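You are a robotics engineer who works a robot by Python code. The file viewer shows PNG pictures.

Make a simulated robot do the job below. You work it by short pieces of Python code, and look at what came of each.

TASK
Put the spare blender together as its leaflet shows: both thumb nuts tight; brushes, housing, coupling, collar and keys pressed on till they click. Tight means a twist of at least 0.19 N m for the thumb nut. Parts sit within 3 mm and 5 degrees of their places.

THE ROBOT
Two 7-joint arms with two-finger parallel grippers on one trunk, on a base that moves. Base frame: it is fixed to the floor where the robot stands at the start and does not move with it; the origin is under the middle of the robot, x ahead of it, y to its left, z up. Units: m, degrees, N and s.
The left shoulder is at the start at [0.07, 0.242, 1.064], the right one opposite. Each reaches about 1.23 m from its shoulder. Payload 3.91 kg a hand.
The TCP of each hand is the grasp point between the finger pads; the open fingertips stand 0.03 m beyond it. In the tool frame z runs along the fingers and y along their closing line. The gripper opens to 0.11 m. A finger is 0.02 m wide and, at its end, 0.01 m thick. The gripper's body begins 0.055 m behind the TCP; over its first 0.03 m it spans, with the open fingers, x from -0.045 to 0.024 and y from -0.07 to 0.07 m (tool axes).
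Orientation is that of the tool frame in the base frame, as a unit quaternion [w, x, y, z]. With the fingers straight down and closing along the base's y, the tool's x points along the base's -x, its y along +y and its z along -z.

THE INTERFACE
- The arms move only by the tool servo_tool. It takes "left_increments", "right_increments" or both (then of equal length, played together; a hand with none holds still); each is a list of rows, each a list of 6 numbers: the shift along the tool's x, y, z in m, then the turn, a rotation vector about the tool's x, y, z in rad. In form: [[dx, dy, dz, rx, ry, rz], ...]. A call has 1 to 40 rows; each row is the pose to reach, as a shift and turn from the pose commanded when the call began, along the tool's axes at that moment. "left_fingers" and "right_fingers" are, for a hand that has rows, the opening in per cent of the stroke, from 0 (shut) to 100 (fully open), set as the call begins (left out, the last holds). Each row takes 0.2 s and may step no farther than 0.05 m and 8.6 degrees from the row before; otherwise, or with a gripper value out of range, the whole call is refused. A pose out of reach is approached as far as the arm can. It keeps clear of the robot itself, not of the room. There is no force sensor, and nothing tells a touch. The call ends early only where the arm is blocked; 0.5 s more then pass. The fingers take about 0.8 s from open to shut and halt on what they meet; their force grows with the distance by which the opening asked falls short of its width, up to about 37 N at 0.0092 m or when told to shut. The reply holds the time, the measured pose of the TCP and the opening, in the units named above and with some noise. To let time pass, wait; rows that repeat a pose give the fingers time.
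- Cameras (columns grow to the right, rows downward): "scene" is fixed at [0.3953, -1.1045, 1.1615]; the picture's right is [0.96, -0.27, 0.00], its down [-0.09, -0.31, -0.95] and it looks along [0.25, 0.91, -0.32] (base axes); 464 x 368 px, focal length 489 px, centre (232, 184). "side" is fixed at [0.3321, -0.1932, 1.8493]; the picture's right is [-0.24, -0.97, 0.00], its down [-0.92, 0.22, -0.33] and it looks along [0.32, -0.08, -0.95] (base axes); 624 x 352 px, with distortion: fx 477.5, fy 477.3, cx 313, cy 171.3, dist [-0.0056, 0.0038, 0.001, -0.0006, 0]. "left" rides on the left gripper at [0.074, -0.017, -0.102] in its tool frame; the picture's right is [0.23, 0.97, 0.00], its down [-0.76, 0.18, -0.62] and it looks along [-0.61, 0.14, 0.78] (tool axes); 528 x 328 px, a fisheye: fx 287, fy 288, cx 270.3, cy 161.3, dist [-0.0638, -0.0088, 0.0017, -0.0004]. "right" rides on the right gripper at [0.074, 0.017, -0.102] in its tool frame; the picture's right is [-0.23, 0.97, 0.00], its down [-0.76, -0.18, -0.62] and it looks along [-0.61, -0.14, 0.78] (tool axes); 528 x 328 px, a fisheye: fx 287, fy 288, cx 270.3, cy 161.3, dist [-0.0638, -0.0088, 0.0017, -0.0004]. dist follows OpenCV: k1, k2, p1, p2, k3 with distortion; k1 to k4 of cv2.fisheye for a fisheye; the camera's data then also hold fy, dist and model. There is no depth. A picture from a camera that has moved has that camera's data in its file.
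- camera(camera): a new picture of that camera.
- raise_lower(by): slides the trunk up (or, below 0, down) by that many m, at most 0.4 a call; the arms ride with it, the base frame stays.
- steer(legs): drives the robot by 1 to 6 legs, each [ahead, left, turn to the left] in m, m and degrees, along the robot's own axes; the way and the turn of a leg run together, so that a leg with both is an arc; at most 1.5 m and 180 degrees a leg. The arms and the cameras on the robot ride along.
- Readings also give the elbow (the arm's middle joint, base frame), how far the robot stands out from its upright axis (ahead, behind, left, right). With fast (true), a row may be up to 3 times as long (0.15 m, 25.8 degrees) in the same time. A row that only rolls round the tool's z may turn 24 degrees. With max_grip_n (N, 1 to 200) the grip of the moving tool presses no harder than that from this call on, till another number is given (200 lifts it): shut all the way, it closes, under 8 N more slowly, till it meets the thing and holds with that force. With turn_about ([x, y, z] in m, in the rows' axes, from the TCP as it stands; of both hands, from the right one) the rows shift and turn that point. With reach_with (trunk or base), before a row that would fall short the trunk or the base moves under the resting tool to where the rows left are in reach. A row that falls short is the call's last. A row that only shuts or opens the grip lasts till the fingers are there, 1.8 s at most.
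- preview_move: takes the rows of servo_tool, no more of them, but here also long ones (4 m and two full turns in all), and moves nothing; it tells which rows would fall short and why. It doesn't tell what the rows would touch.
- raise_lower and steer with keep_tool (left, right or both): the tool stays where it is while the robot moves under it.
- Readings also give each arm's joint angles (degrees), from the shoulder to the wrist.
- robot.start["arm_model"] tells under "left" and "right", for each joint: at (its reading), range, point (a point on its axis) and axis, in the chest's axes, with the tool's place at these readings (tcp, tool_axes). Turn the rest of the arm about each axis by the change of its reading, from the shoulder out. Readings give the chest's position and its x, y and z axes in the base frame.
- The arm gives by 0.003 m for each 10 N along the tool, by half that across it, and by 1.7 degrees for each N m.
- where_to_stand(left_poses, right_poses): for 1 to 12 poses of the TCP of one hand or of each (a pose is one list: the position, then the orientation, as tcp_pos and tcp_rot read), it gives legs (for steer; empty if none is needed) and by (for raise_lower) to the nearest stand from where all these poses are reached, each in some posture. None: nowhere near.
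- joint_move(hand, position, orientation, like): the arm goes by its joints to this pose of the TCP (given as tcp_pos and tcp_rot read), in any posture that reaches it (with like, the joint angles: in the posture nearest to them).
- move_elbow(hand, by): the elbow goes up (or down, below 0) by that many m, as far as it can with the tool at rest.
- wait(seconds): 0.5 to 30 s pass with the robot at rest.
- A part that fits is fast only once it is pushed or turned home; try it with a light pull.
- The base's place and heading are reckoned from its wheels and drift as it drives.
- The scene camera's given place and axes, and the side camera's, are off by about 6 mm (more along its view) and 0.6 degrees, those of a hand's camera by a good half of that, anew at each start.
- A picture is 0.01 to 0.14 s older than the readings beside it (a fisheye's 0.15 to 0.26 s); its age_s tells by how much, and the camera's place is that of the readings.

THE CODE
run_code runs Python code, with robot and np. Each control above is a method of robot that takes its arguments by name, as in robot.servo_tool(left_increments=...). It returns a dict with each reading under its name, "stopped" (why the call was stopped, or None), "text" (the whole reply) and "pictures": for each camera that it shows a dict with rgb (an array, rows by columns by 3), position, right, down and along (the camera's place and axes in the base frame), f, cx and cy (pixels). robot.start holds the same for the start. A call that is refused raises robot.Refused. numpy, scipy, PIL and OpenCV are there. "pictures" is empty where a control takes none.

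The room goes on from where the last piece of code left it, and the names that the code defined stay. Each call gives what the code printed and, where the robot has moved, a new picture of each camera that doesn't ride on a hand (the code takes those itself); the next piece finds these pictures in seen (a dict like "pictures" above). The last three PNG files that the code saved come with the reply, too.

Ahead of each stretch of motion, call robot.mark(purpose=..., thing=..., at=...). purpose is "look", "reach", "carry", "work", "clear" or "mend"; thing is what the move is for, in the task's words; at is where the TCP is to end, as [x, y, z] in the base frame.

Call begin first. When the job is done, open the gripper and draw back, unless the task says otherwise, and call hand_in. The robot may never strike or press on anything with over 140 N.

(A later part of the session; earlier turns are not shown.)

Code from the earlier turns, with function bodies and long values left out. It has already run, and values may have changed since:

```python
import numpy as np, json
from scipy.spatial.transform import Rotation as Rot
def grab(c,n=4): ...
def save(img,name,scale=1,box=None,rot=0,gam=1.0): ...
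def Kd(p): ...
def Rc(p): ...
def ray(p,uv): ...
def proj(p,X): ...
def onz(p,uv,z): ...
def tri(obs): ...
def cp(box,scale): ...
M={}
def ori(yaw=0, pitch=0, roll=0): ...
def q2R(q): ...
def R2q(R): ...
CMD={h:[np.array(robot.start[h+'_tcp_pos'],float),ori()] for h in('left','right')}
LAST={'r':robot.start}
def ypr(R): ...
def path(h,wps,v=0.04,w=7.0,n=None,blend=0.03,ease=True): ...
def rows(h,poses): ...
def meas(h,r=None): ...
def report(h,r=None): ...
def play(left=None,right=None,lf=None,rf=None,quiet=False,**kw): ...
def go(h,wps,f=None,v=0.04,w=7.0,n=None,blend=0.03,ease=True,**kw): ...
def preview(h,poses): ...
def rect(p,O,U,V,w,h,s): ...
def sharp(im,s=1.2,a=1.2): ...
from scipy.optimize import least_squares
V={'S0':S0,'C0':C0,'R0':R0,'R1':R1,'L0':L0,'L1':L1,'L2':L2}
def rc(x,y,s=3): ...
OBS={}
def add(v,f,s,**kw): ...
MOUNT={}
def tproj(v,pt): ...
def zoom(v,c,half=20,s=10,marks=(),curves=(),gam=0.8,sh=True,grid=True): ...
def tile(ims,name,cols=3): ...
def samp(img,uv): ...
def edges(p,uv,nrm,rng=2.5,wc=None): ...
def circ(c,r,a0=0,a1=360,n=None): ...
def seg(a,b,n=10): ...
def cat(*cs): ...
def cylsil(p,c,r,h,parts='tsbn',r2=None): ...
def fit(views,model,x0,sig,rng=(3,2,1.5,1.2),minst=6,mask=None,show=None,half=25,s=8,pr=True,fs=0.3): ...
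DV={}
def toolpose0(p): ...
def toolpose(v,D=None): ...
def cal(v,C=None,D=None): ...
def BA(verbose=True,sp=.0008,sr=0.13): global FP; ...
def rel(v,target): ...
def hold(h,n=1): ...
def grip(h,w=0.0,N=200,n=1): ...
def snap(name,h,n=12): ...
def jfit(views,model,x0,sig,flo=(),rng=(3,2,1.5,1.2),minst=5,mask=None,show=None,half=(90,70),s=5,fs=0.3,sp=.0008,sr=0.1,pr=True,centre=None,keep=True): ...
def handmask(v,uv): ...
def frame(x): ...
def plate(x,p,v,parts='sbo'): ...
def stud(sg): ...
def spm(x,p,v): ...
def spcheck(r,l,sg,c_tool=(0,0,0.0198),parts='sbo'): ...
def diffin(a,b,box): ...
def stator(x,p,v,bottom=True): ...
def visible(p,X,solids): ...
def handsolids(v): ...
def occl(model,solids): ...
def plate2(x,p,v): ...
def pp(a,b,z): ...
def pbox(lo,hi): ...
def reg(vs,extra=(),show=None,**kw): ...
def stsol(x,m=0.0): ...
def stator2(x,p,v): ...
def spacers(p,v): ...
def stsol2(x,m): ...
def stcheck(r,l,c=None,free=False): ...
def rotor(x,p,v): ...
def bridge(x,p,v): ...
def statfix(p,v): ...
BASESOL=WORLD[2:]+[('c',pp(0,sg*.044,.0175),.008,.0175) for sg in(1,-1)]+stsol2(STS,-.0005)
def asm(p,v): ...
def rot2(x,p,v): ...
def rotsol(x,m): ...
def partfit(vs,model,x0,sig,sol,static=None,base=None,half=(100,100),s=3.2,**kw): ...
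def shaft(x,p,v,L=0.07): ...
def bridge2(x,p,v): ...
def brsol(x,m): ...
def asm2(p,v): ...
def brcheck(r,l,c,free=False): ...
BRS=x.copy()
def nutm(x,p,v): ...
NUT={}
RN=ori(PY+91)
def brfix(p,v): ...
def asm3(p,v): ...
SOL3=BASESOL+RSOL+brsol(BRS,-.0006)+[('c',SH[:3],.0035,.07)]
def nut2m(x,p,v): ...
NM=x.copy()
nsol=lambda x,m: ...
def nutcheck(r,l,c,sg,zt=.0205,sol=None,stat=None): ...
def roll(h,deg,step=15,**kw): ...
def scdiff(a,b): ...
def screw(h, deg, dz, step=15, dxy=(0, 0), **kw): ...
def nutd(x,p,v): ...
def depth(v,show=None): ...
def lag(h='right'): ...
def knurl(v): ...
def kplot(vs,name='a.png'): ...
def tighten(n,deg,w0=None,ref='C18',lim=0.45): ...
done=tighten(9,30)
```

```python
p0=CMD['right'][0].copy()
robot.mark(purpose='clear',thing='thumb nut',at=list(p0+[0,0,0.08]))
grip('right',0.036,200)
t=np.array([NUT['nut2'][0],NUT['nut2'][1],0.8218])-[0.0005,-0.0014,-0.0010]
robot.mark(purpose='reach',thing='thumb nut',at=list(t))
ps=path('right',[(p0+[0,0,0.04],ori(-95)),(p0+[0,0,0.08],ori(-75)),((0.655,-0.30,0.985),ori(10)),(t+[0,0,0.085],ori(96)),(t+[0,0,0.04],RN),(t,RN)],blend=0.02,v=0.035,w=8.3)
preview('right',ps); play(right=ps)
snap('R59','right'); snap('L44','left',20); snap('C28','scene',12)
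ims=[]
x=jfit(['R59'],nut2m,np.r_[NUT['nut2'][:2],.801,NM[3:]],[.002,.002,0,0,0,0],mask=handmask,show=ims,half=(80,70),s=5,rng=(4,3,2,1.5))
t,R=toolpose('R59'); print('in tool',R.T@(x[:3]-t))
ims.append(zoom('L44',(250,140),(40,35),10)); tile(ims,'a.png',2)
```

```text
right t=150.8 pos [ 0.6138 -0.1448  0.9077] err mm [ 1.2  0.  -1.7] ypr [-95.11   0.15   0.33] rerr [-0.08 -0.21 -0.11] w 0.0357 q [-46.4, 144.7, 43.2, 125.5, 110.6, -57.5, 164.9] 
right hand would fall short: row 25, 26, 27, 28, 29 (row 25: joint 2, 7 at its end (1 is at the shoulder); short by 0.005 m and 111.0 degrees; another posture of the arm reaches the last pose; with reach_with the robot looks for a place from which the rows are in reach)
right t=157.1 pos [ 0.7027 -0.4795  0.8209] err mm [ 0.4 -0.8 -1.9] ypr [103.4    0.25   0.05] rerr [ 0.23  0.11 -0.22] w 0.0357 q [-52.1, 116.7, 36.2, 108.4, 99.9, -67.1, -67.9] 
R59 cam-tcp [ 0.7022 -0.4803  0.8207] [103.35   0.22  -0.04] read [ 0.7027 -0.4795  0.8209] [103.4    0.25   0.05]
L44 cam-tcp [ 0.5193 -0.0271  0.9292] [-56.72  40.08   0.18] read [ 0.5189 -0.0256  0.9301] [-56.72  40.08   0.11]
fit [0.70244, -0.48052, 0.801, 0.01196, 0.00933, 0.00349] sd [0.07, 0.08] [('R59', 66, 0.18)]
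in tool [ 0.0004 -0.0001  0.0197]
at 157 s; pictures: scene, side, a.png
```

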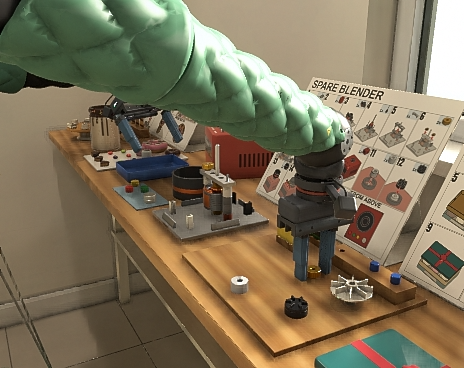

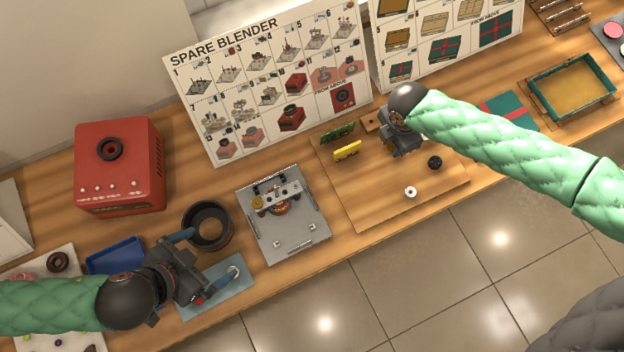

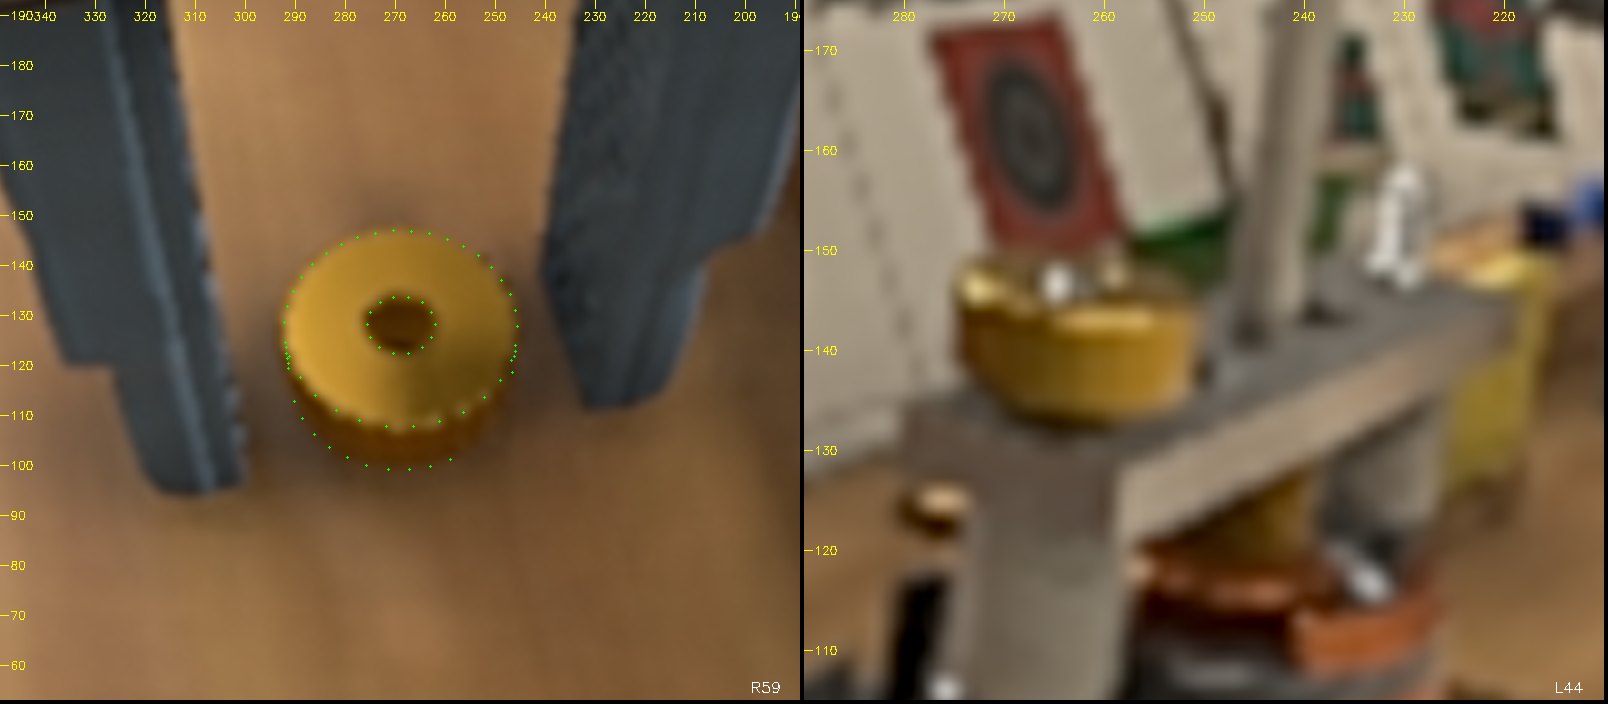

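```python
def preview(h,poses):
    rw=np.array(rows(h,poses)); prev=np.zeros(3)
    for r in rw:
        n=np.linalg.norm(r[3:])
        if n>1e-6:
            c=[r[3:]*(n+2*np.pi*k)/n for k in(-1,0,1)]; r[3:]=min(c,key=lambda a:np.linalg.norm(a-prev))
        prev=r[3:].copy()
    r=robot.preview_move(**{h+'_increments':rw.tolist()}); print(r['text']); return 'every row' in r['text']
grip('right',0,24)
snap('R60','right')
p0=CMD['right'][0].copy(); YW=224.0
t=stud(-1)+[0,0,0.0335+0.004]-[0.0009,-0.0008,-0.0008]
robot.mark(purpose='carry',thing='thumb nut',at=list(t))
ps=path('right',[(p0+[0,0,0.075],ori(115)),((0.665,-0.36,0.955),ori(175)),(t+[0.002,-0.01,0.03],ori(218,0,.1)),(t+[0,0,0.015],ori(YW,0,.1)),(t,ori(YW,0,.1))],blend=0.025,v=0.035,w=8.2)
if preview('right',ps):
    play(right=ps)
    snap('R61','right'); snap('L45','left'); snap('C29','scene',8)
    SOL4=SOL3+[('c',stud(1)+[0,0,-.0005],.012,.013)]
    x=nutcheck('R61','L45','C29',-1,sol=SOL4)
```

```text
right t=158.3 pos [ 0.7028 -0.4795  0.8207] err mm [ 0.5 -0.8 -2.1] ypr [103.56   0.02   0.16] rerr [-0.02  0.16 -0.05] w 0.0238 q [-52.0, 116.8, 36.1, 108.4, 99.8, -67.2, -68.0] 
R60 cam-tcp [ 0.7019 -0.4799  0.8204] [103.54  -0.04   0.12] read [ 0.7028 -0.4795  0.8207] [103.56   0.02   0.16]
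every row is in reach
right t=162.3 pos [ 0.6326 -0.2337  0.922 ] err mm [ 0.8 -2.4 -3. ] ypr [-135.95   -0.15   -0.06] rerr [0.22 0.01 0.05] w 0.0238 q [-53.2, 129.3, 52.4, 124.0, 104.5, -71.5, -160.6] 
R61 cam-tcp [ 0.633  -0.2343  0.9217] [-135.74   -0.16   -0.03] read [ 0.6326 -0.2337  0.922 ] [-135.95   -0.15   -0.06]
L45 cam-tcp [ 0.5194 -0.027   0.9292] [-56.7   40.07   0.17] read [ 0.519  -0.0255  0.93  ] [-56.72  40.08   0.11]
fit [0.63047, -0.23543, 0.90097, 0.01196, 0.00933, 0.00349] sd [0.16, 0.14, 0.22] [('R61', 264, 0.26), ('L45', 236, 0.21), ('C29', 332, 0.26)]
   R61 tcp [ 0.633  -0.2339  0.9252] [-135.82   -0.     -0.12] sd [0.15 0.07 0.2 ] -cam [0.  0.5 3.5] -read [ 0.4 -0.2  3.2] -cmd [ 1.2 -2.5  0.3]
   L45 tcp [ 0.5205 -0.0268  0.9295] [-56.52  40.04   0.06] sd [0.33 0.29 0.3 ] -cam [1.1 0.2 0.2] -read [ 1.5 -1.3 -0.5] -cmd [ 0.1 -1.2 -2. ]
in tool [-0.0029 -0.0006  0.0243] to stud [ 2.21  3.31 -0.3 ] gap to bridge 13.6
at 162 s; pictures: scene, side, a.png
```

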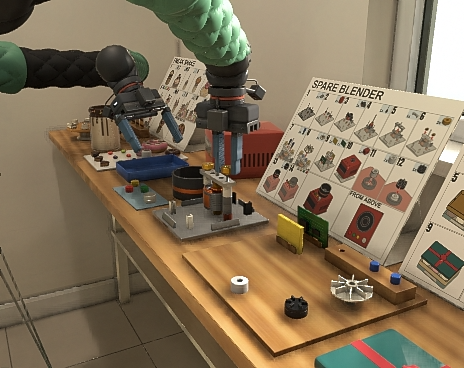

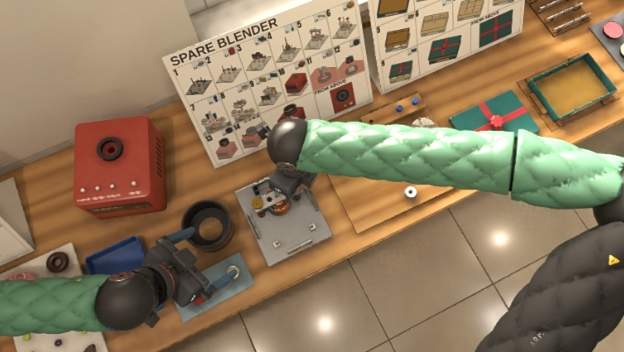

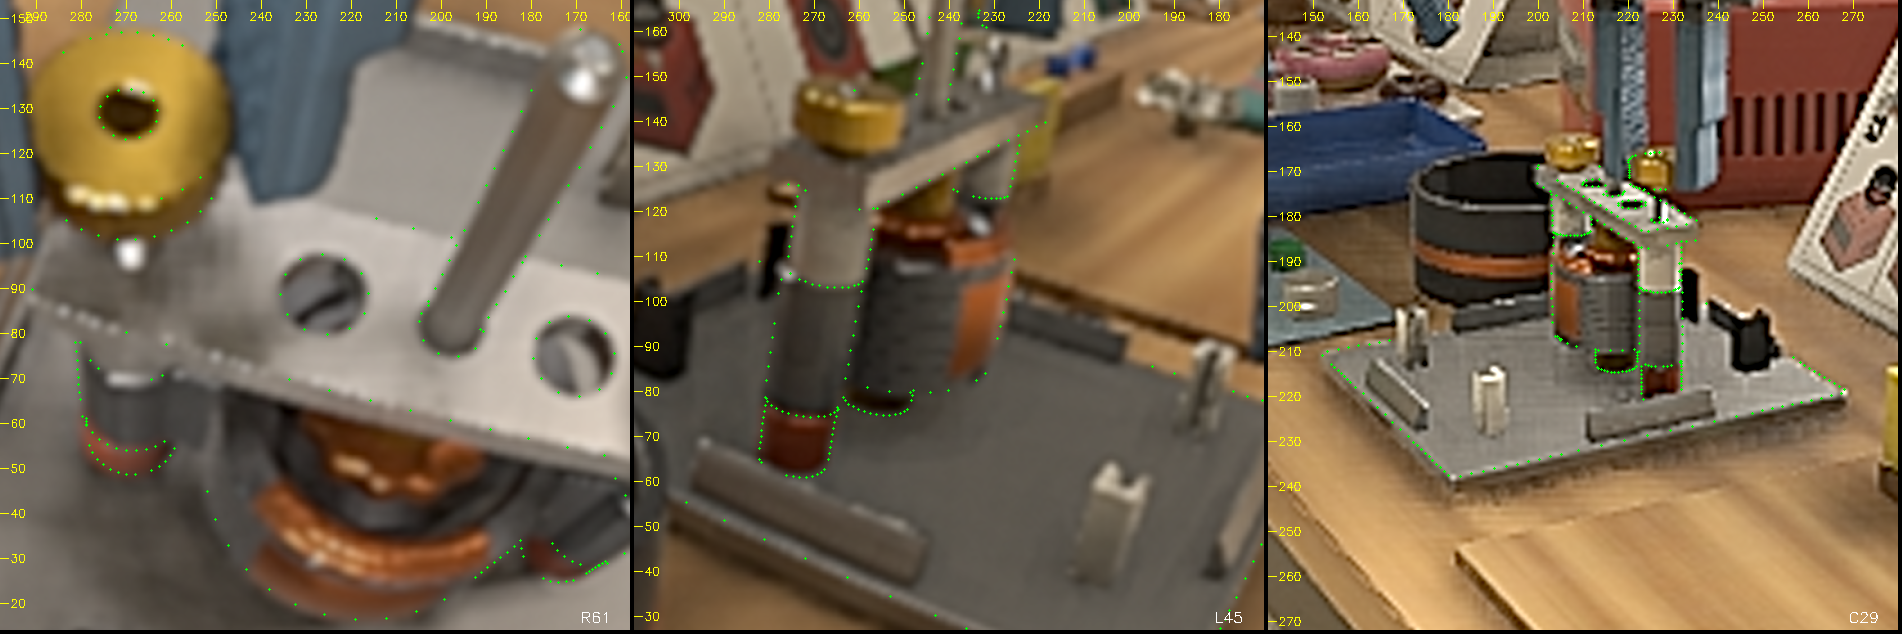

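```python
def partfit2(vs,model,xt,sig,sol,static=None,base=None,half=(100,100),s=3.2,yaw=None,**kw):
    """xt[:3] is given in the tool frame of vs[0] and stays tied to it; priors act in the tool frame"""
    r=vs[0]; flo=[v for v in vs if V[v]['cam'] in MOUNT]; hs=[]
    for v in flo: DV.pop(v,None); hs+=handsolids(v)
    base=BASESOL if base is None else base; static=static or asm
    def world(x,D=None):
        t,R=toolpose(r,D); y=np.array(x,float); y[:3]=t+R@x[:3]
        if yaw is not None: y[yaw]=x[yaw]+np.radians(ypr(R)[0])
        return y
    w0=world(np.array(xt,float))
    m2=occl(lambda x,p,v:static(p,v),sol(w0,.003)+hs+base)
    jfit(flo,m2,[0.],[1.],flo=flo,mask=handmask,minst=4,pr=False,rng=(4,3,2))
    hs=sum([handsolids(v) for v in flo],[]); w0=world(np.array(xt,float))
    m1=occl(lambda x,p,v:model(world(x,p.get('_D')),p,v),sol(w0,-.0006)+hs+base); m2=occl(lambda x,p,v:static(p,v),sol(w0,.0015)+hs+base); ims=[]
    x=jfit(vs,lambda x,p,v:cat(m1(x,p,v),m2(x,p,v)),xt,sig,flo=flo,mask=handmask,show=ims,half=half,s=s,minst=4,centre=w0[:3]-[0,0,.012],**kw)
    tile(ims[:3],'a.png',3); return world(x),x
def nutcheck(r,l,c,sg,zt=.0197,sol=None,stat=None):
    x,xt=partfit2([r,l,c],nut2m,np.r_[0,0,zt,NM[3:]],[.001,.0003,.0005,0,0,0],nsol,static=stat or asm3,base=sol or SOL3,half=(60,60),s=5.3)
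    print('in tool',xt[:3],'to stud',((stud(sg)-x[:3]+[0,0,.0132])*1e3).round(2),'gap to bridge %.1f'%((x[2]-.0132-BRS[2])*1e3)); return x
x=nutcheck('R61','L45','C29',-1,sol=SOL4)
```

```text
fit [-0.00104, -0.0001, 0.02096, 0.01196, 0.00933, 0.00349] sd [0.16, 0.1, 0.24] [('R61', 263, 0.25), ('L45', 241, 0.22), ('C29', 341, 0.25)]
   R61 tcp [ 0.6328 -0.2338  0.9249] [-135.86    0.01   -0.11] sd [0.14 0.07 0.19] -cam [-0.2  0.5  3.2] -read [ 0.2 -0.1  2.9] -cmd [ 1.  -2.5 -0.1]
   L45 tcp [ 0.5205 -0.0267  0.9295] [-56.55  40.05   0.09] sd [0.33 0.29 0.3 ] -cam [1.1 0.3 0.3] -read [ 1.5 -1.2 -0.5] -cmd [ 0.1 -1.1 -1.9]
in tool [-0.001  -0.0001  0.021 ] to stud [ 0.73  2.34 -4.09] gap to bridge 17.4
at 162 s; pictures: a.png
```

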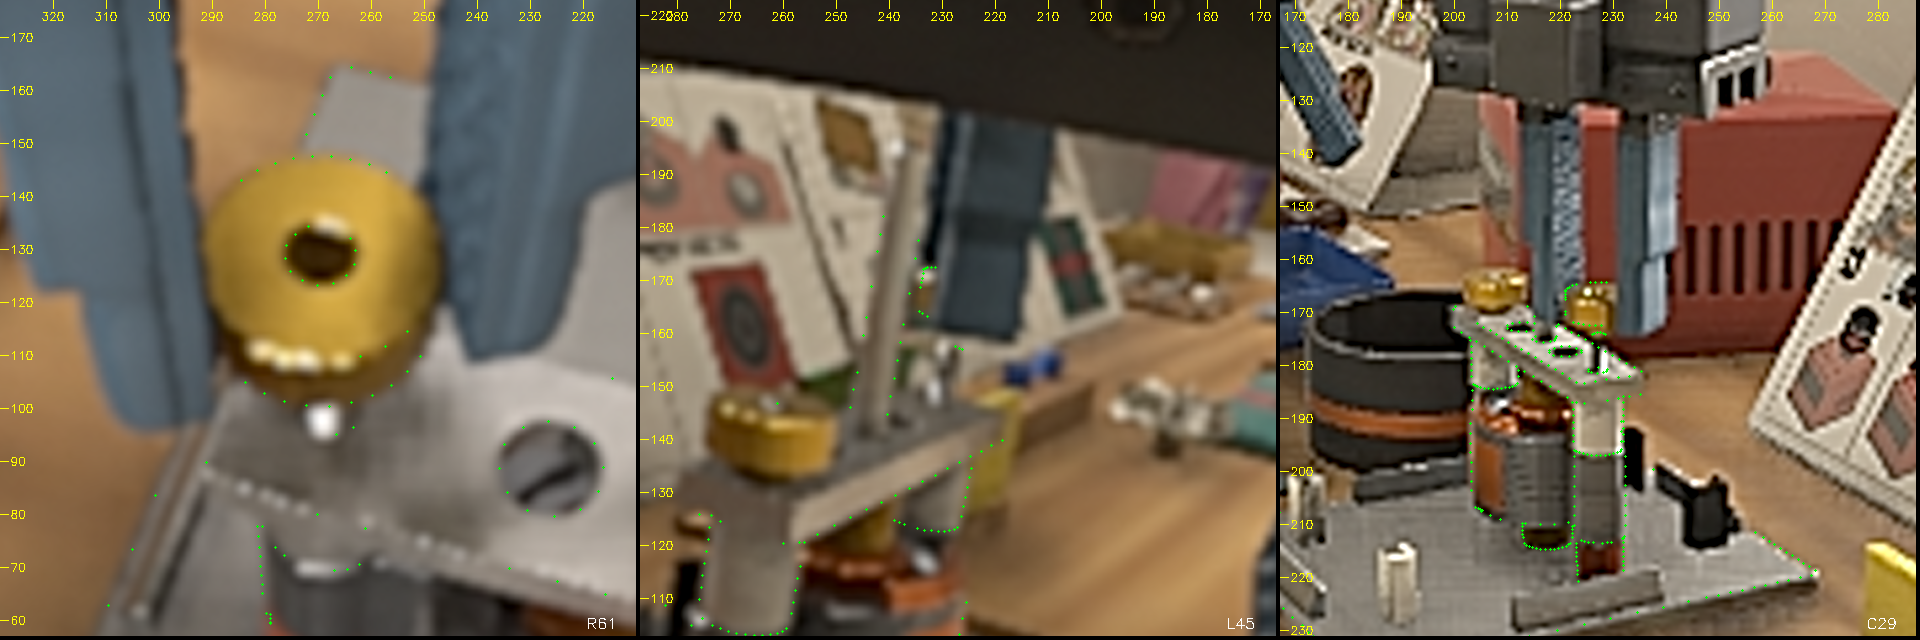

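```python
R=ori(YW,0.1,.1)
go('right',[(CMD['right'][0]+[0.0004,0.0019,-0.002],R)],n=2,ease=False)
snap('R62','right'); snap('L46','left'); snap('C30','scene',8)
x=nutcheck('R62','L46','C30',-1,sol=SOL4)
```

```text
right t=163.1 pos [ 0.633  -0.2314  0.9207] err mm [ 0.8 -2.  -2.3] ypr [-136.06   -0.15   -0.06] rerr [ 0.29 -0.07 -0.06] w 0.0238 q [-53.3, 129.6, 52.4, 123.9, 104.4, -71.3, -160.4] 
R62 cam-tcp [ 0.6325 -0.2334  0.923 ] [-135.95   -0.08    0.12] read [ 0.633  -0.2314  0.9207] [-136.06   -0.15   -0.06]
L46 cam-tcp [ 0.5195 -0.0267  0.9291] [-56.69  40.08   0.16] read [ 0.5191 -0.0252  0.93  ] [-56.47  40.12   0.18]
fit [-0.0008, -0.0001, 0.02049, 0.01196, 0.00933, 0.00349] sd [0.17, 0.1, 0.26] [('R62', 264, 0.23), ('L46', 243, 0.25), ('C30', 345, 0.26)]
   R62 tcp [ 0.6335 -0.2315  0.9232] [-136.02   -0.01   -0.06] sd [0.15 0.06 0.19] -cam [0.9 1.9 0.3] -read [ 0.5 -0.1  2.5] -cmd [ 1.3 -2.1  0.3]
   L46 tcp [ 0.5202 -0.027   0.9293] [-56.41  40.08   0.06] sd [0.33 0.29 0.29] -cam [ 0.7 -0.4  0.1] -read [ 1.1 -1.8 -0.7] -cmd [-0.2 -1.4 -2.1]
in tool [-0.0008 -0.0001  0.0205] to stud [-0.13 -0.17 -2.88] gap to bridge 16.2
at 163 s; pictures: scene, side, a.png
```

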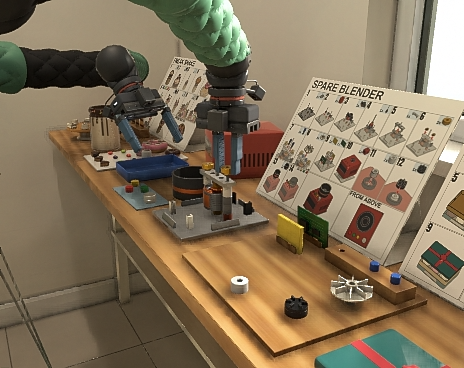

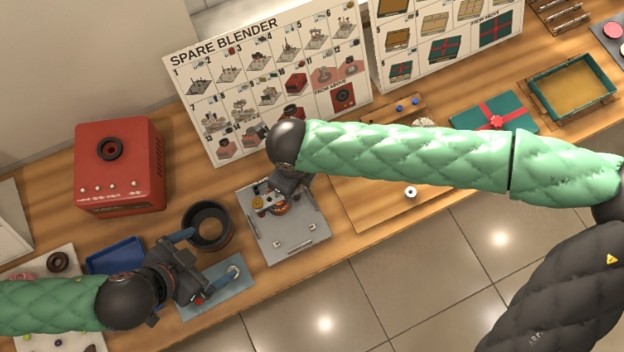

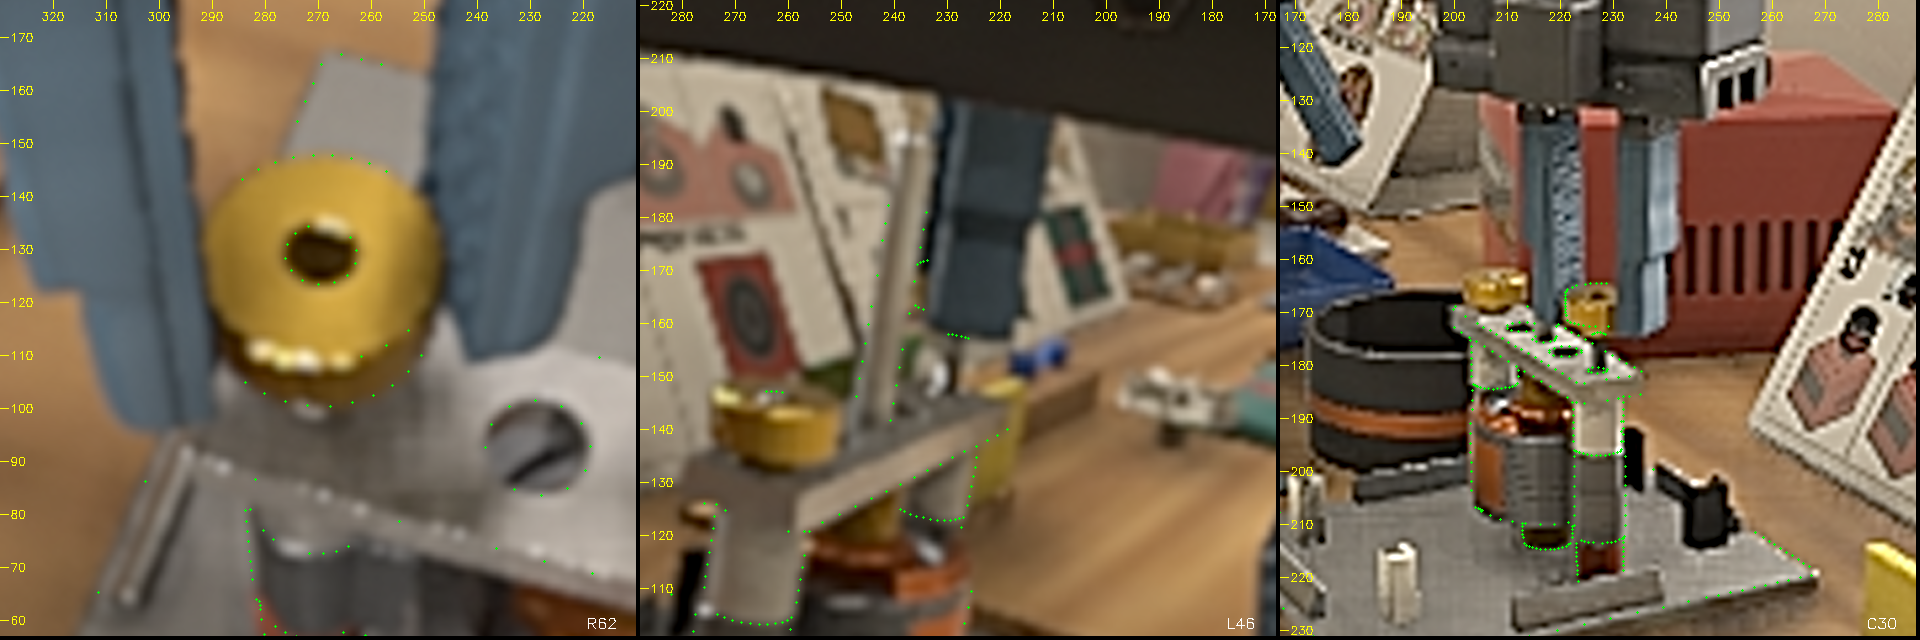

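```python
p0=CMD['right'][0].copy()
play(right=[(p0+[-0.0002,-0.0001,-dz],R) for dz in(.002,.0045,.007,.0095,.0115,.0132)])
snap('R63','right'); snap('L47','left'); snap('C31','scene',8)
x=nutcheck('R63','L47','C31',-1,sol=SOL4); depth('R63')
```

```text
right t=164.5 pos [ 0.6341 -0.2319  0.9107] err mm [ 2.1 -2.4  0.9] ypr [-136.06   -0.11    0.04] rerr [ 0.18 -0.11 -0.06] w 0.0238 q [-54.0, 129.7, 51.8, 124.0, 103.5, -70.4, -160.1] 
R63 cam-tcp [ 0.6335 -0.2315  0.9114] [-135.93   -0.15    0.09] read [ 0.6341 -0.2319  0.9107] [-136.06   -0.11    0.04]
L47 cam-tcp [ 0.5192 -0.0267  0.9294] [-56.71  40.1    0.17] read [ 0.5188 -0.0252  0.9302] [-56.62  40.19   0.13]
fit [-0.0006, -1e-05, 0.0206, 0.01196, 0.00933, 0.00349] sd [0.16, 0.12, 0.24] [('R63', 264, 0.25), ('L47', 239, 0.29), ('C31', 311, 0.26)]
   R63 tcp [ 0.6336 -0.2319  0.9119] [-136.04    0.01   -0.07] sd [0.13 0.06 0.17] -cam [ 0.1 -0.5  0.6] -read [-0.5 -0.   1.2] -cmd [ 1.6 -2.4  2.2]
   L47 tcp [ 0.5203 -0.0269  0.9295] [-56.52  40.11   0.08] sd [0.34 0.3  0.3 ] -cam [ 1.1 -0.2  0.1] -read [ 1.5 -1.7 -0.7] -cmd [-0.1 -1.2 -1.9]
in tool [-0.0006 -0.      0.0206] to stud [-0.48  0.23  8.52] gap to bridge 4.8
R63 nut in tool [-0.42 -0.02 20.3 ] tip edges near -3.50 far 0.10  peak 128
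at 165 s; pictures: scene, side, a.png
```

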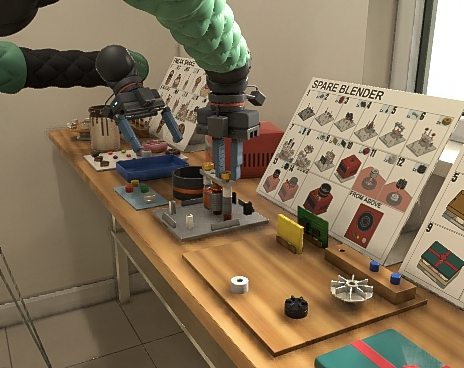

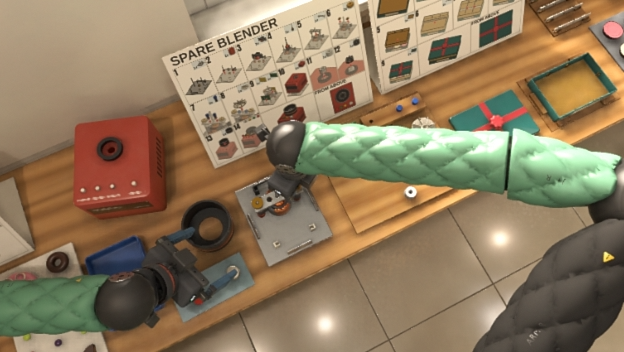

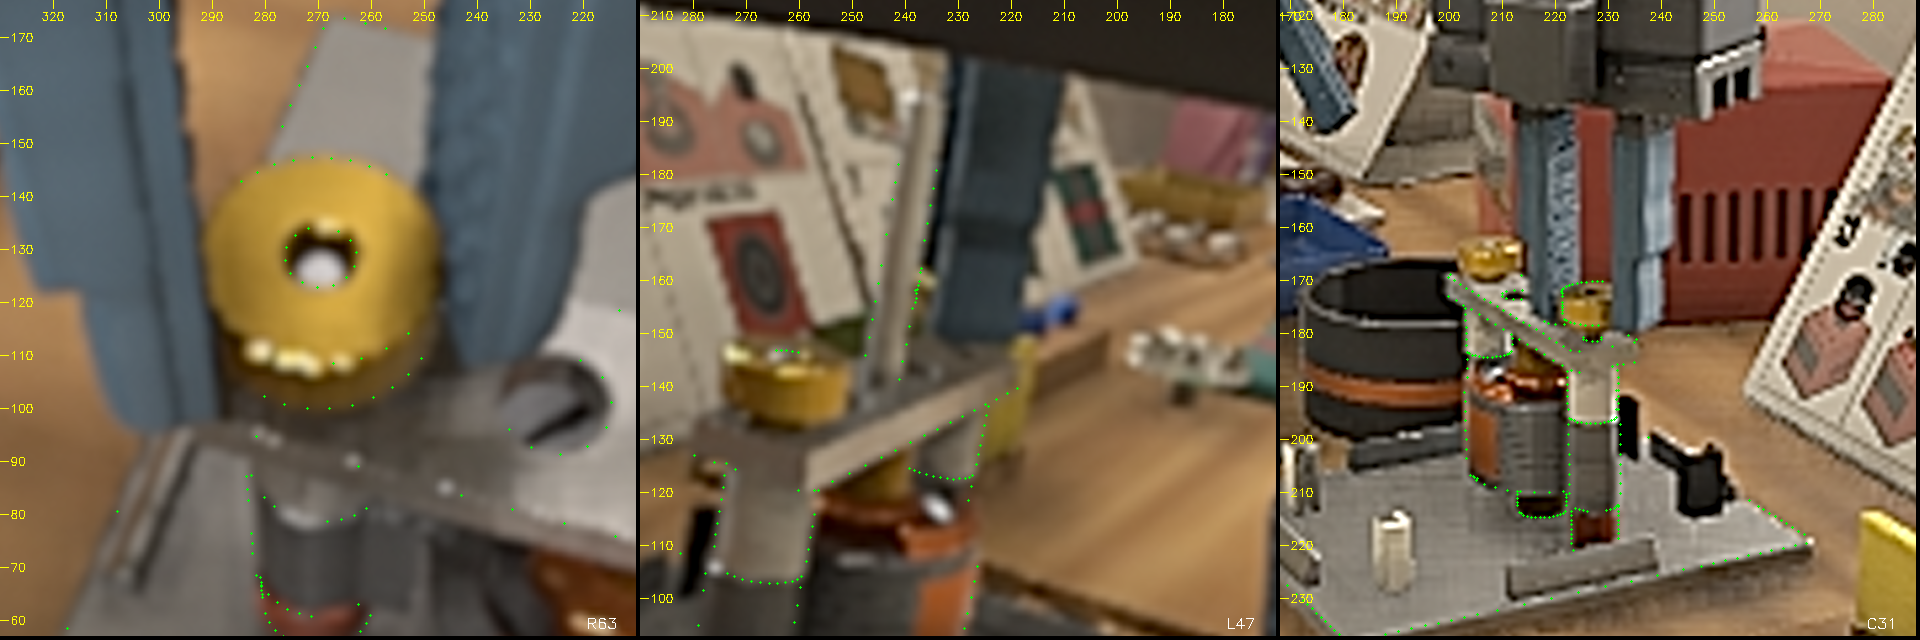

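```python
robot.mark(purpose='work',thing='thumb nut',at=list(CMD['right'][0]))
screw('right',322,0.0,step=21)
snap('R64','right',16); depth('R64'); snap('Cx','scene',6); print(scdiff('C31','Cx'))
for i,(up,dn) in enumerate(((0.0018,0.0011),(0.0002,0.0011),(0.0003,0.0011))):
    grip('right',0.031,22)
    r=screw('right',-322,-up,step=24)
    if r['stopped']: break
    grip('right',0,22)
    r=screw('right',322,dn,step=21)
    snap('R65%d'%i,'right',16); depth('R65%d'%i); snap('Cx','scene',6); d=scdiff('C31','Cx'); print(d,lag())
    if r['stopped'] or np.abs(d[0]).max()>0.4: break
```

```text
right t=168.2 pos [ 0.6334 -0.2305  0.9075] err mm [ 1.4 -1.  -2.3] ypr [-98.27   0.26  -0.22] rerr [-0.08  0.26 -0.28] w 0.0238 q [-41.7, 139.3, 34.8, 123.8, 112.0, -57.6, 157.5] 
R64 cam-tcp [ 0.6326 -0.2323  0.9083] [-98.26   0.42  -0.1 ] read [ 0.6334 -0.2305  0.9075] [-98.27   0.26  -0.22]
R64 nut in tool [-1.28 -0.3  20.31] tip edges near -3.70 far 0.40  peak 49
[[0.07999999821186066, 0.019999999552965164], [-0.05999999865889549, 0.05999999865889549]]
right t=169.7 pos [ 0.6338 -0.2305  0.908 ] err mm [ 1.8 -1.  -1.8] ypr [-98.19   0.24   0.1 ] rerr [-0.11 -0.07 -0.19] w 0.036 q [-41.6, 139.4, 34.8, 123.9, 111.7, -57.4, 157.7] 
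right t=173.3 pos [ 0.6339 -0.2311  0.9097] err mm [ 1.9 -1.6 -1.9] ypr [-135.84    0.21   -0.09] rerr [0.06 0.21 0.16] w 0.0312 q [-57.0, 128.6, 55.4, 123.8, 102.4, -72.9, -159.7] 
right t=174.3 pos [ 0.6332 -0.232   0.91  ] err mm [ 1.2 -2.5 -1.6] ypr [-135.84    0.17   -0.19] rerr [0.16 0.25 0.16] w 0.0242 q [-57.0, 128.6, 55.3, 123.8, 102.6, -72.9, -159.8] 
right t=178.1 pos [ 0.6325 -0.2321  0.9077] err mm [ 0.5 -2.6 -2.8] ypr [-98.44   0.41  -0.05] rerr [-0.26  0.11 -0.44] w 0.0233 q [-41.5, 139.5, 34.7, 123.9, 112.0, -57.5, 157.7] 
R650 cam-tcp [ 0.6326 -0.2323  0.908 ] [-98.36   0.5   -0.05] read [ 0.6325 -0.2321  0.9077] [-98.44   0.41  -0.05]
R650 nut in tool [-0.94 -0.15 20.31] tip edges near -2.90 far 1.00  peak 57
[[0.029999999329447746, 0.029999999329447746], [-0.029999999329447746, 0.05000000074505806]] (np.float64(-0.36), np.float64(-0.44))
right t=178.8 pos [ 0.6316 -0.2292  0.9082] err mm [-0.4  0.3 -2.3] ypr [-97.95   0.43  -0.38] rerr [-0.23  0.43  0.05] w 0.0315 q [-41.5, 139.5, 34.8, 123.9, 112.1, -57.5, 157.3] 
right t=182.3 pos [ 0.633  -0.2311  0.9085] err mm [ 1.  -1.6 -2.2] ypr [-135.95    0.26    0.02] rerr [-0.05  0.17  0.05] w 0.0315 q [-56.7, 128.7, 55.0, 124.0, 102.4, -72.7, -159.5] 
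right t=183.2 pos [ 0.6328 -0.2306  0.909 ] err mm [ 0.8 -1.1 -1.7] ypr [-135.84    0.11   -0.04] rerr [0.1  0.1  0.16] w 0.0232 q [-56.6, 128.7, 55.0, 123.9, 102.6, -72.6, -159.7] 
right t=187.1 pos [ 0.6333 -0.2303  0.9067] err mm [ 1.3 -0.8 -2.9] ypr [-98.19   0.09  -0.08] rerr [ 0.07  0.08 -0.19] w 0.0231 q [-41.2, 139.6, 34.2, 124.0, 112.2, -56.8, 157.2] 
R651 cam-tcp [ 0.6341 -0.2312  0.907 ] [-98.15   0.08   0.01] read [ 0.6333 -0.2303  0.9067] [-98.19   0.09  -0.08]
R651 nut in tool [-0.96  0.   20.3 ] tip edges near -2.30 far 1.60  peak 50
[[0.07000000029802322, 0.05999999865889549], [0.009999999776482582, -0.0]] (np.float64(-0.15), np.float64(-0.19))
right t=187.6 pos [ 0.6337 -0.2313  0.9084] err mm [ 1.7 -1.8 -1.2] ypr [-98.19   0.16   0.01] rerr [-0.02  0.01 -0.19] w 0.0309 q [-41.2, 139.6, 34.2, 123.9, 112.3, -56.9, 157.1] 
right t=191.1 pos [ 0.6337 -0.231   0.9083] err mm [ 1.7 -1.5 -1.6] ypr [-136.21    0.3     0.13] rerr [-0.16  0.12 -0.21] w 0.0309 q [-55.2, 129.4, 53.1, 123.9, 103.1, -71.4, -159.7] 
right t=192.0 pos [ 0.634  -0.2312  0.908 ] err mm [ 2.  -1.7 -1.9] ypr [-136.06    0.26    0.02] rerr [-0.05  0.17 -0.06] w 0.0233 q [-55.2, 129.4, 53.1, 123.9, 103.1, -71.4, -159.8] 
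right t=195.6 pos [ 0.6327 -0.2303  0.9069] err mm [ 0.7 -0.8 -1.9] ypr [-98.11   0.33  -0.14] rerr [-0.17  0.18 -0.11] w 0.0232 q [-42.0, 139.0, 35.3, 123.8, 111.5, -58.1, 157.6] 
R652 cam-tcp [ 0.6324 -0.232   0.9078] [-98.04   0.37  -0.04] read [ 0.6327 -0.2303  0.9069] [-98.11   0.33  -0.14]
R652 nut in tool [-0.76 -0.03 20.3 ] tip edges near -2.10 far 2.20  peak 55
[[0.009999999776482582, 0.03999999910593033], [-0.0, 0.03999999910593033]] (np.float64(-0.04), np.float64(-0.11))
at 196 s; pictures: scene, side
```

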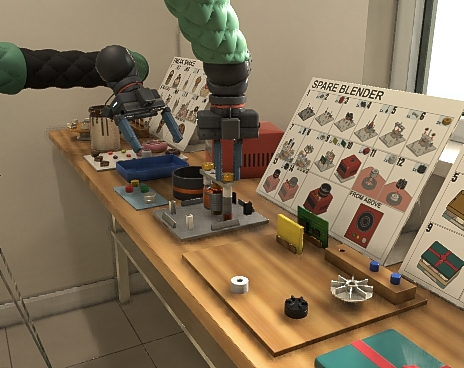

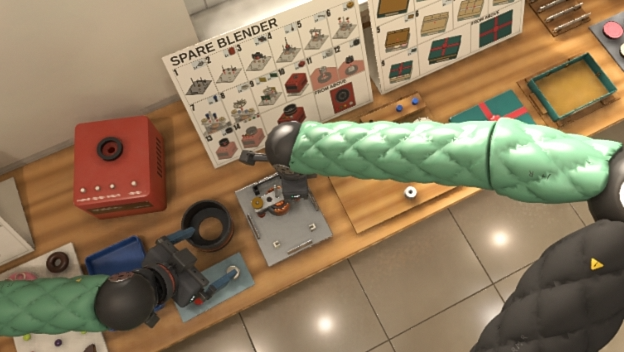

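```python
grip('right',0.031,22)
screw('right',-322,-0.0004,step=24)
r=grip('right',0,32); w0=r['right_grip_width']
screw('right',130,0.0003,step=19); print(lag())
def tighten2(n,deg,w0,ref):
    hits=0
    for i in range(n):
        roll('right',deg,step=12,quiet=True)
        snap('Cx','scene',6); l=lag(); d=scdiff(ref,'Cx'); w=LAST['r']['right_grip_width']; q=LAST['r']['right_joint angles'][6]
        print(i,'q7',q,'lag',float(l[0]),float(l[1]),'plate',np.round(d,2).tolist(),w,'z err',round((meas('right')[0][2]-CMD['right'][0][2])*1e3,1))
        if np.mean(l)>0.33 or abs(w-w0)>0.00035: hits+=1
        if hits>=2 or np.abs(d[0]).max()>0.4 or LAST['r']['stopped'] or q+deg>168: break
tighten2(8,22,LAST['r']['right_grip_width'],'C31')
snap('R66','right',20); depth('R66')
```

```text
right t=196.6 pos [ 0.632  -0.2298  0.9063] err mm [ 0.  -0.3 -2.5] ypr [-97.95   0.41  -0.05] rerr [-0.26  0.11  0.05] w 0.0312 q [-42.0, 139.0, 35.4, 123.8, 111.6, -58.0, 157.6] 
right t=200.1 pos [ 0.6338 -0.2313  0.9065] err mm [ 1.8 -1.8 -2.7] ypr [-135.84    0.15    0.06] rerr [-0.01  0.06  0.16] w 0.0312 q [-55.5, 129.3, 53.3, 124.0, 102.8, -71.5, -159.8] 
right t=200.8 pos [ 0.6339 -0.2318  0.906 ] err mm [ 1.9 -2.3 -3.2] ypr [-135.69    0.11   -0.04] rerr [0.1 0.1 0.3] w 0.0229 q [-55.5, 129.2, 53.3, 124.0, 102.8, -71.5, -159.9] 
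right t=202.9 pos [ 0.6321 -0.2315  0.9069] err mm [ 0.1 -2.  -2. ] ypr [93.73  0.08 -0.08] rerr [ 0.23 -0.08 -0.27] w 0.0229 q [-44.6, 136.3, 38.9, 124.0, 109.0, -60.8, -32.8] 
(np.float64(-0.24), np.float64(-0.27))
0 q7 -11.6 lag 0.19 0.18 plate [[0.01, 0.08], [-0.04, 0.07]] 0.0229 z err -2.1
1 q7 10.5 lag 0.35 0.31 plate [[0.01, 0.01], [-0.03, 0.03]] 0.0229 z err -2.1
2 q7 32.3 lag 0.4 0.35 plate [[-0.05, -0.07], [-0.03, -0.02]] 0.0237 z err -1.9
3 q7 54.9 lag 0.02 -0.04 plate [[0.01, -0.01], [-0.03, 0.04]] 0.0232 z err -1.0
4 q7 76.4 lag 0.26 0.26 plate [[-0.01, 0.02], [-0.05, 0.0]] 0.0236 z err -0.8
R66 cam-tcp [ 0.6321 -0.2315  0.9064] [-15.74  -0.02  -0.32] read [ 0.633  -0.2321  0.9081] [-15.74   0.03  -0.23]
R66 nut in tool [-0.3   0.08 20.3 ] tip edges near -1.80 far 2.60  peak 64
at 207 s; pictures: scene, side
```

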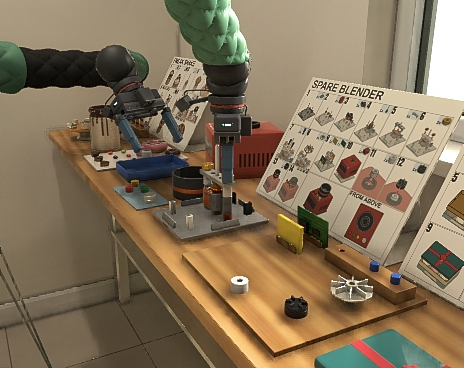

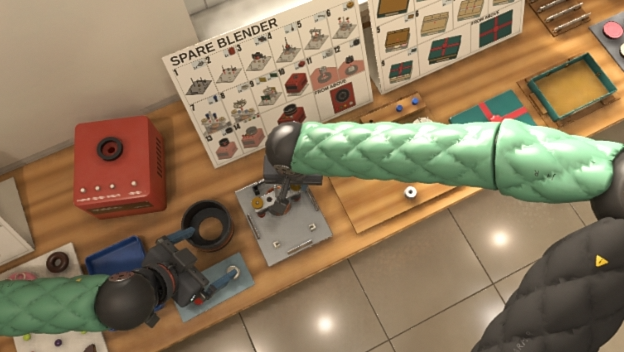

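```python
for i in range(2):
    roll('right',1.6,step=0.55); print('lag',lag(),LAST['r']['right_grip_width'])
```

```text
right t=207.8 pos [ 0.6333 -0.2321  0.908 ] err mm [ 1.3 -2.6 -0.9] ypr [-17.14  -0.18  -0.37] rerr [-0.16  0.28  0.46] w 0.0236 q [-44.0, 137.2, 37.9, 123.8, 109.9, -60.3, 77.6] 
lag (np.float64(0.56), np.float64(0.46)) 0.0236
right t=208.6 pos [ 0.6332 -0.2321  0.908 ] err mm [ 1.2 -2.6 -0.9] ypr [-18.89   0.19  -0.43] rerr [-0.33 -0.04  0.31] w 0.0237 q [-43.7, 137.4, 37.6, 124.0, 109.7, -59.9, 79.8] 
lag (np.float64(0.12), np.float64(0.31)) 0.0237
at 209 s; pictures: scene, side
```

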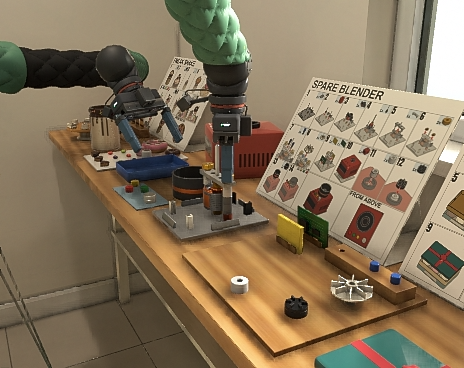

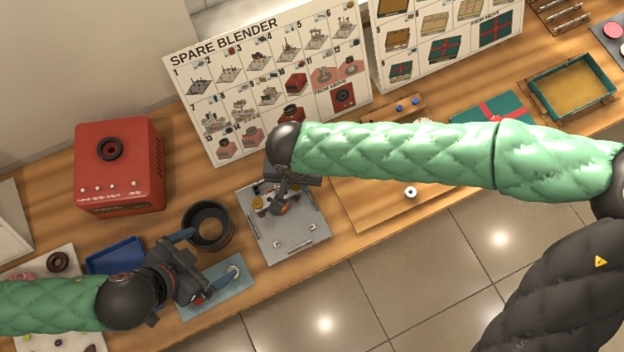

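```python
add('R22',rc,.5,rotortip=(771,656),br1=(996,773),br2=(1105,740),fan=(1138,932),leaf_br=(839,697),board_fl=(367,813))
OBS['leaf_br'].pop('R22')
X={}
def regpts(v,names):
    # pose of one view from known points
    t0,R0=toolpose0(v); m=V[v]['meas']; pr=np.r_[(m[0]-t0)/2,Rot.from_matrix(m[1]@R0.T).as_rotvec()/2]
    f=lambda d:np.r_[np.concatenate([(proj(cal(v,None,{v:d}),M[k])-OBS[k][v][0])/.6 for k in names]),(d-pr)/np.r_[[.001]*3,[np.radians(.1)]*3]]
    s=least_squares(f,pr,x_scale=1e-3,loss='soft_l1'); DV[v]=s.x; print(v,(s.x[:3]*1e3).round(1),s.fun[:-6].round(1))
regpts('R22',['rotortip','br1','br2','fan','board_fl'])
cyl=lambda x,p,v:cylsil(p,np.array(x[:3]),x[3],x[4],'tsb')
ims=[]; BH={}
for k in('br1','br2'):
    BH[k]=jfit(['R15','R22','R5','C0'],cyl,np.r_[M[k],.0068,.011],[.002,.002,.002,.001,.002],mask=handmask,show=ims,half=18,s=11)
tile(ims,'a.png',4)
tile([zoom('R22',proj(cal('R22'),M['fan']),35,8),zoom('R1',proj(cal('R1'),M['fan']),35,8),zoom('C28',proj(cal('C0'),M['fan']),28,10),zoom('L47',proj(cal('L47'),M['fan']),20,14)],'b.png',2)
```

```text
R22 [ 0.3 -1.5  0.7] [-1.1  1.1  1.2 -0.6 -0.4  0.2  0.4 -0.2  0.  -2. ]
fit [0.78506, -0.51983, 0.81854, 0.00674, 0.0107] sd [0.11, 0.08, 0.19, 0.08, 0.29] [('R15', 48, 0.17), ('R22', 48, 0.26), ('R5', 50, 0.35), ('C0', 50, 0.15)]
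fit [0.79391, -0.56185, 0.81895, 0.00673, 0.01131] sd [0.13, 0.09, 0.21, 0.09, 0.33] [('R15', 49, 0.24), ('R22', 48, 0.41), ('R5', 50, 0.3), ('C0', 50, 0.28)]
at 209 s; pictures: a.png, b.png
```

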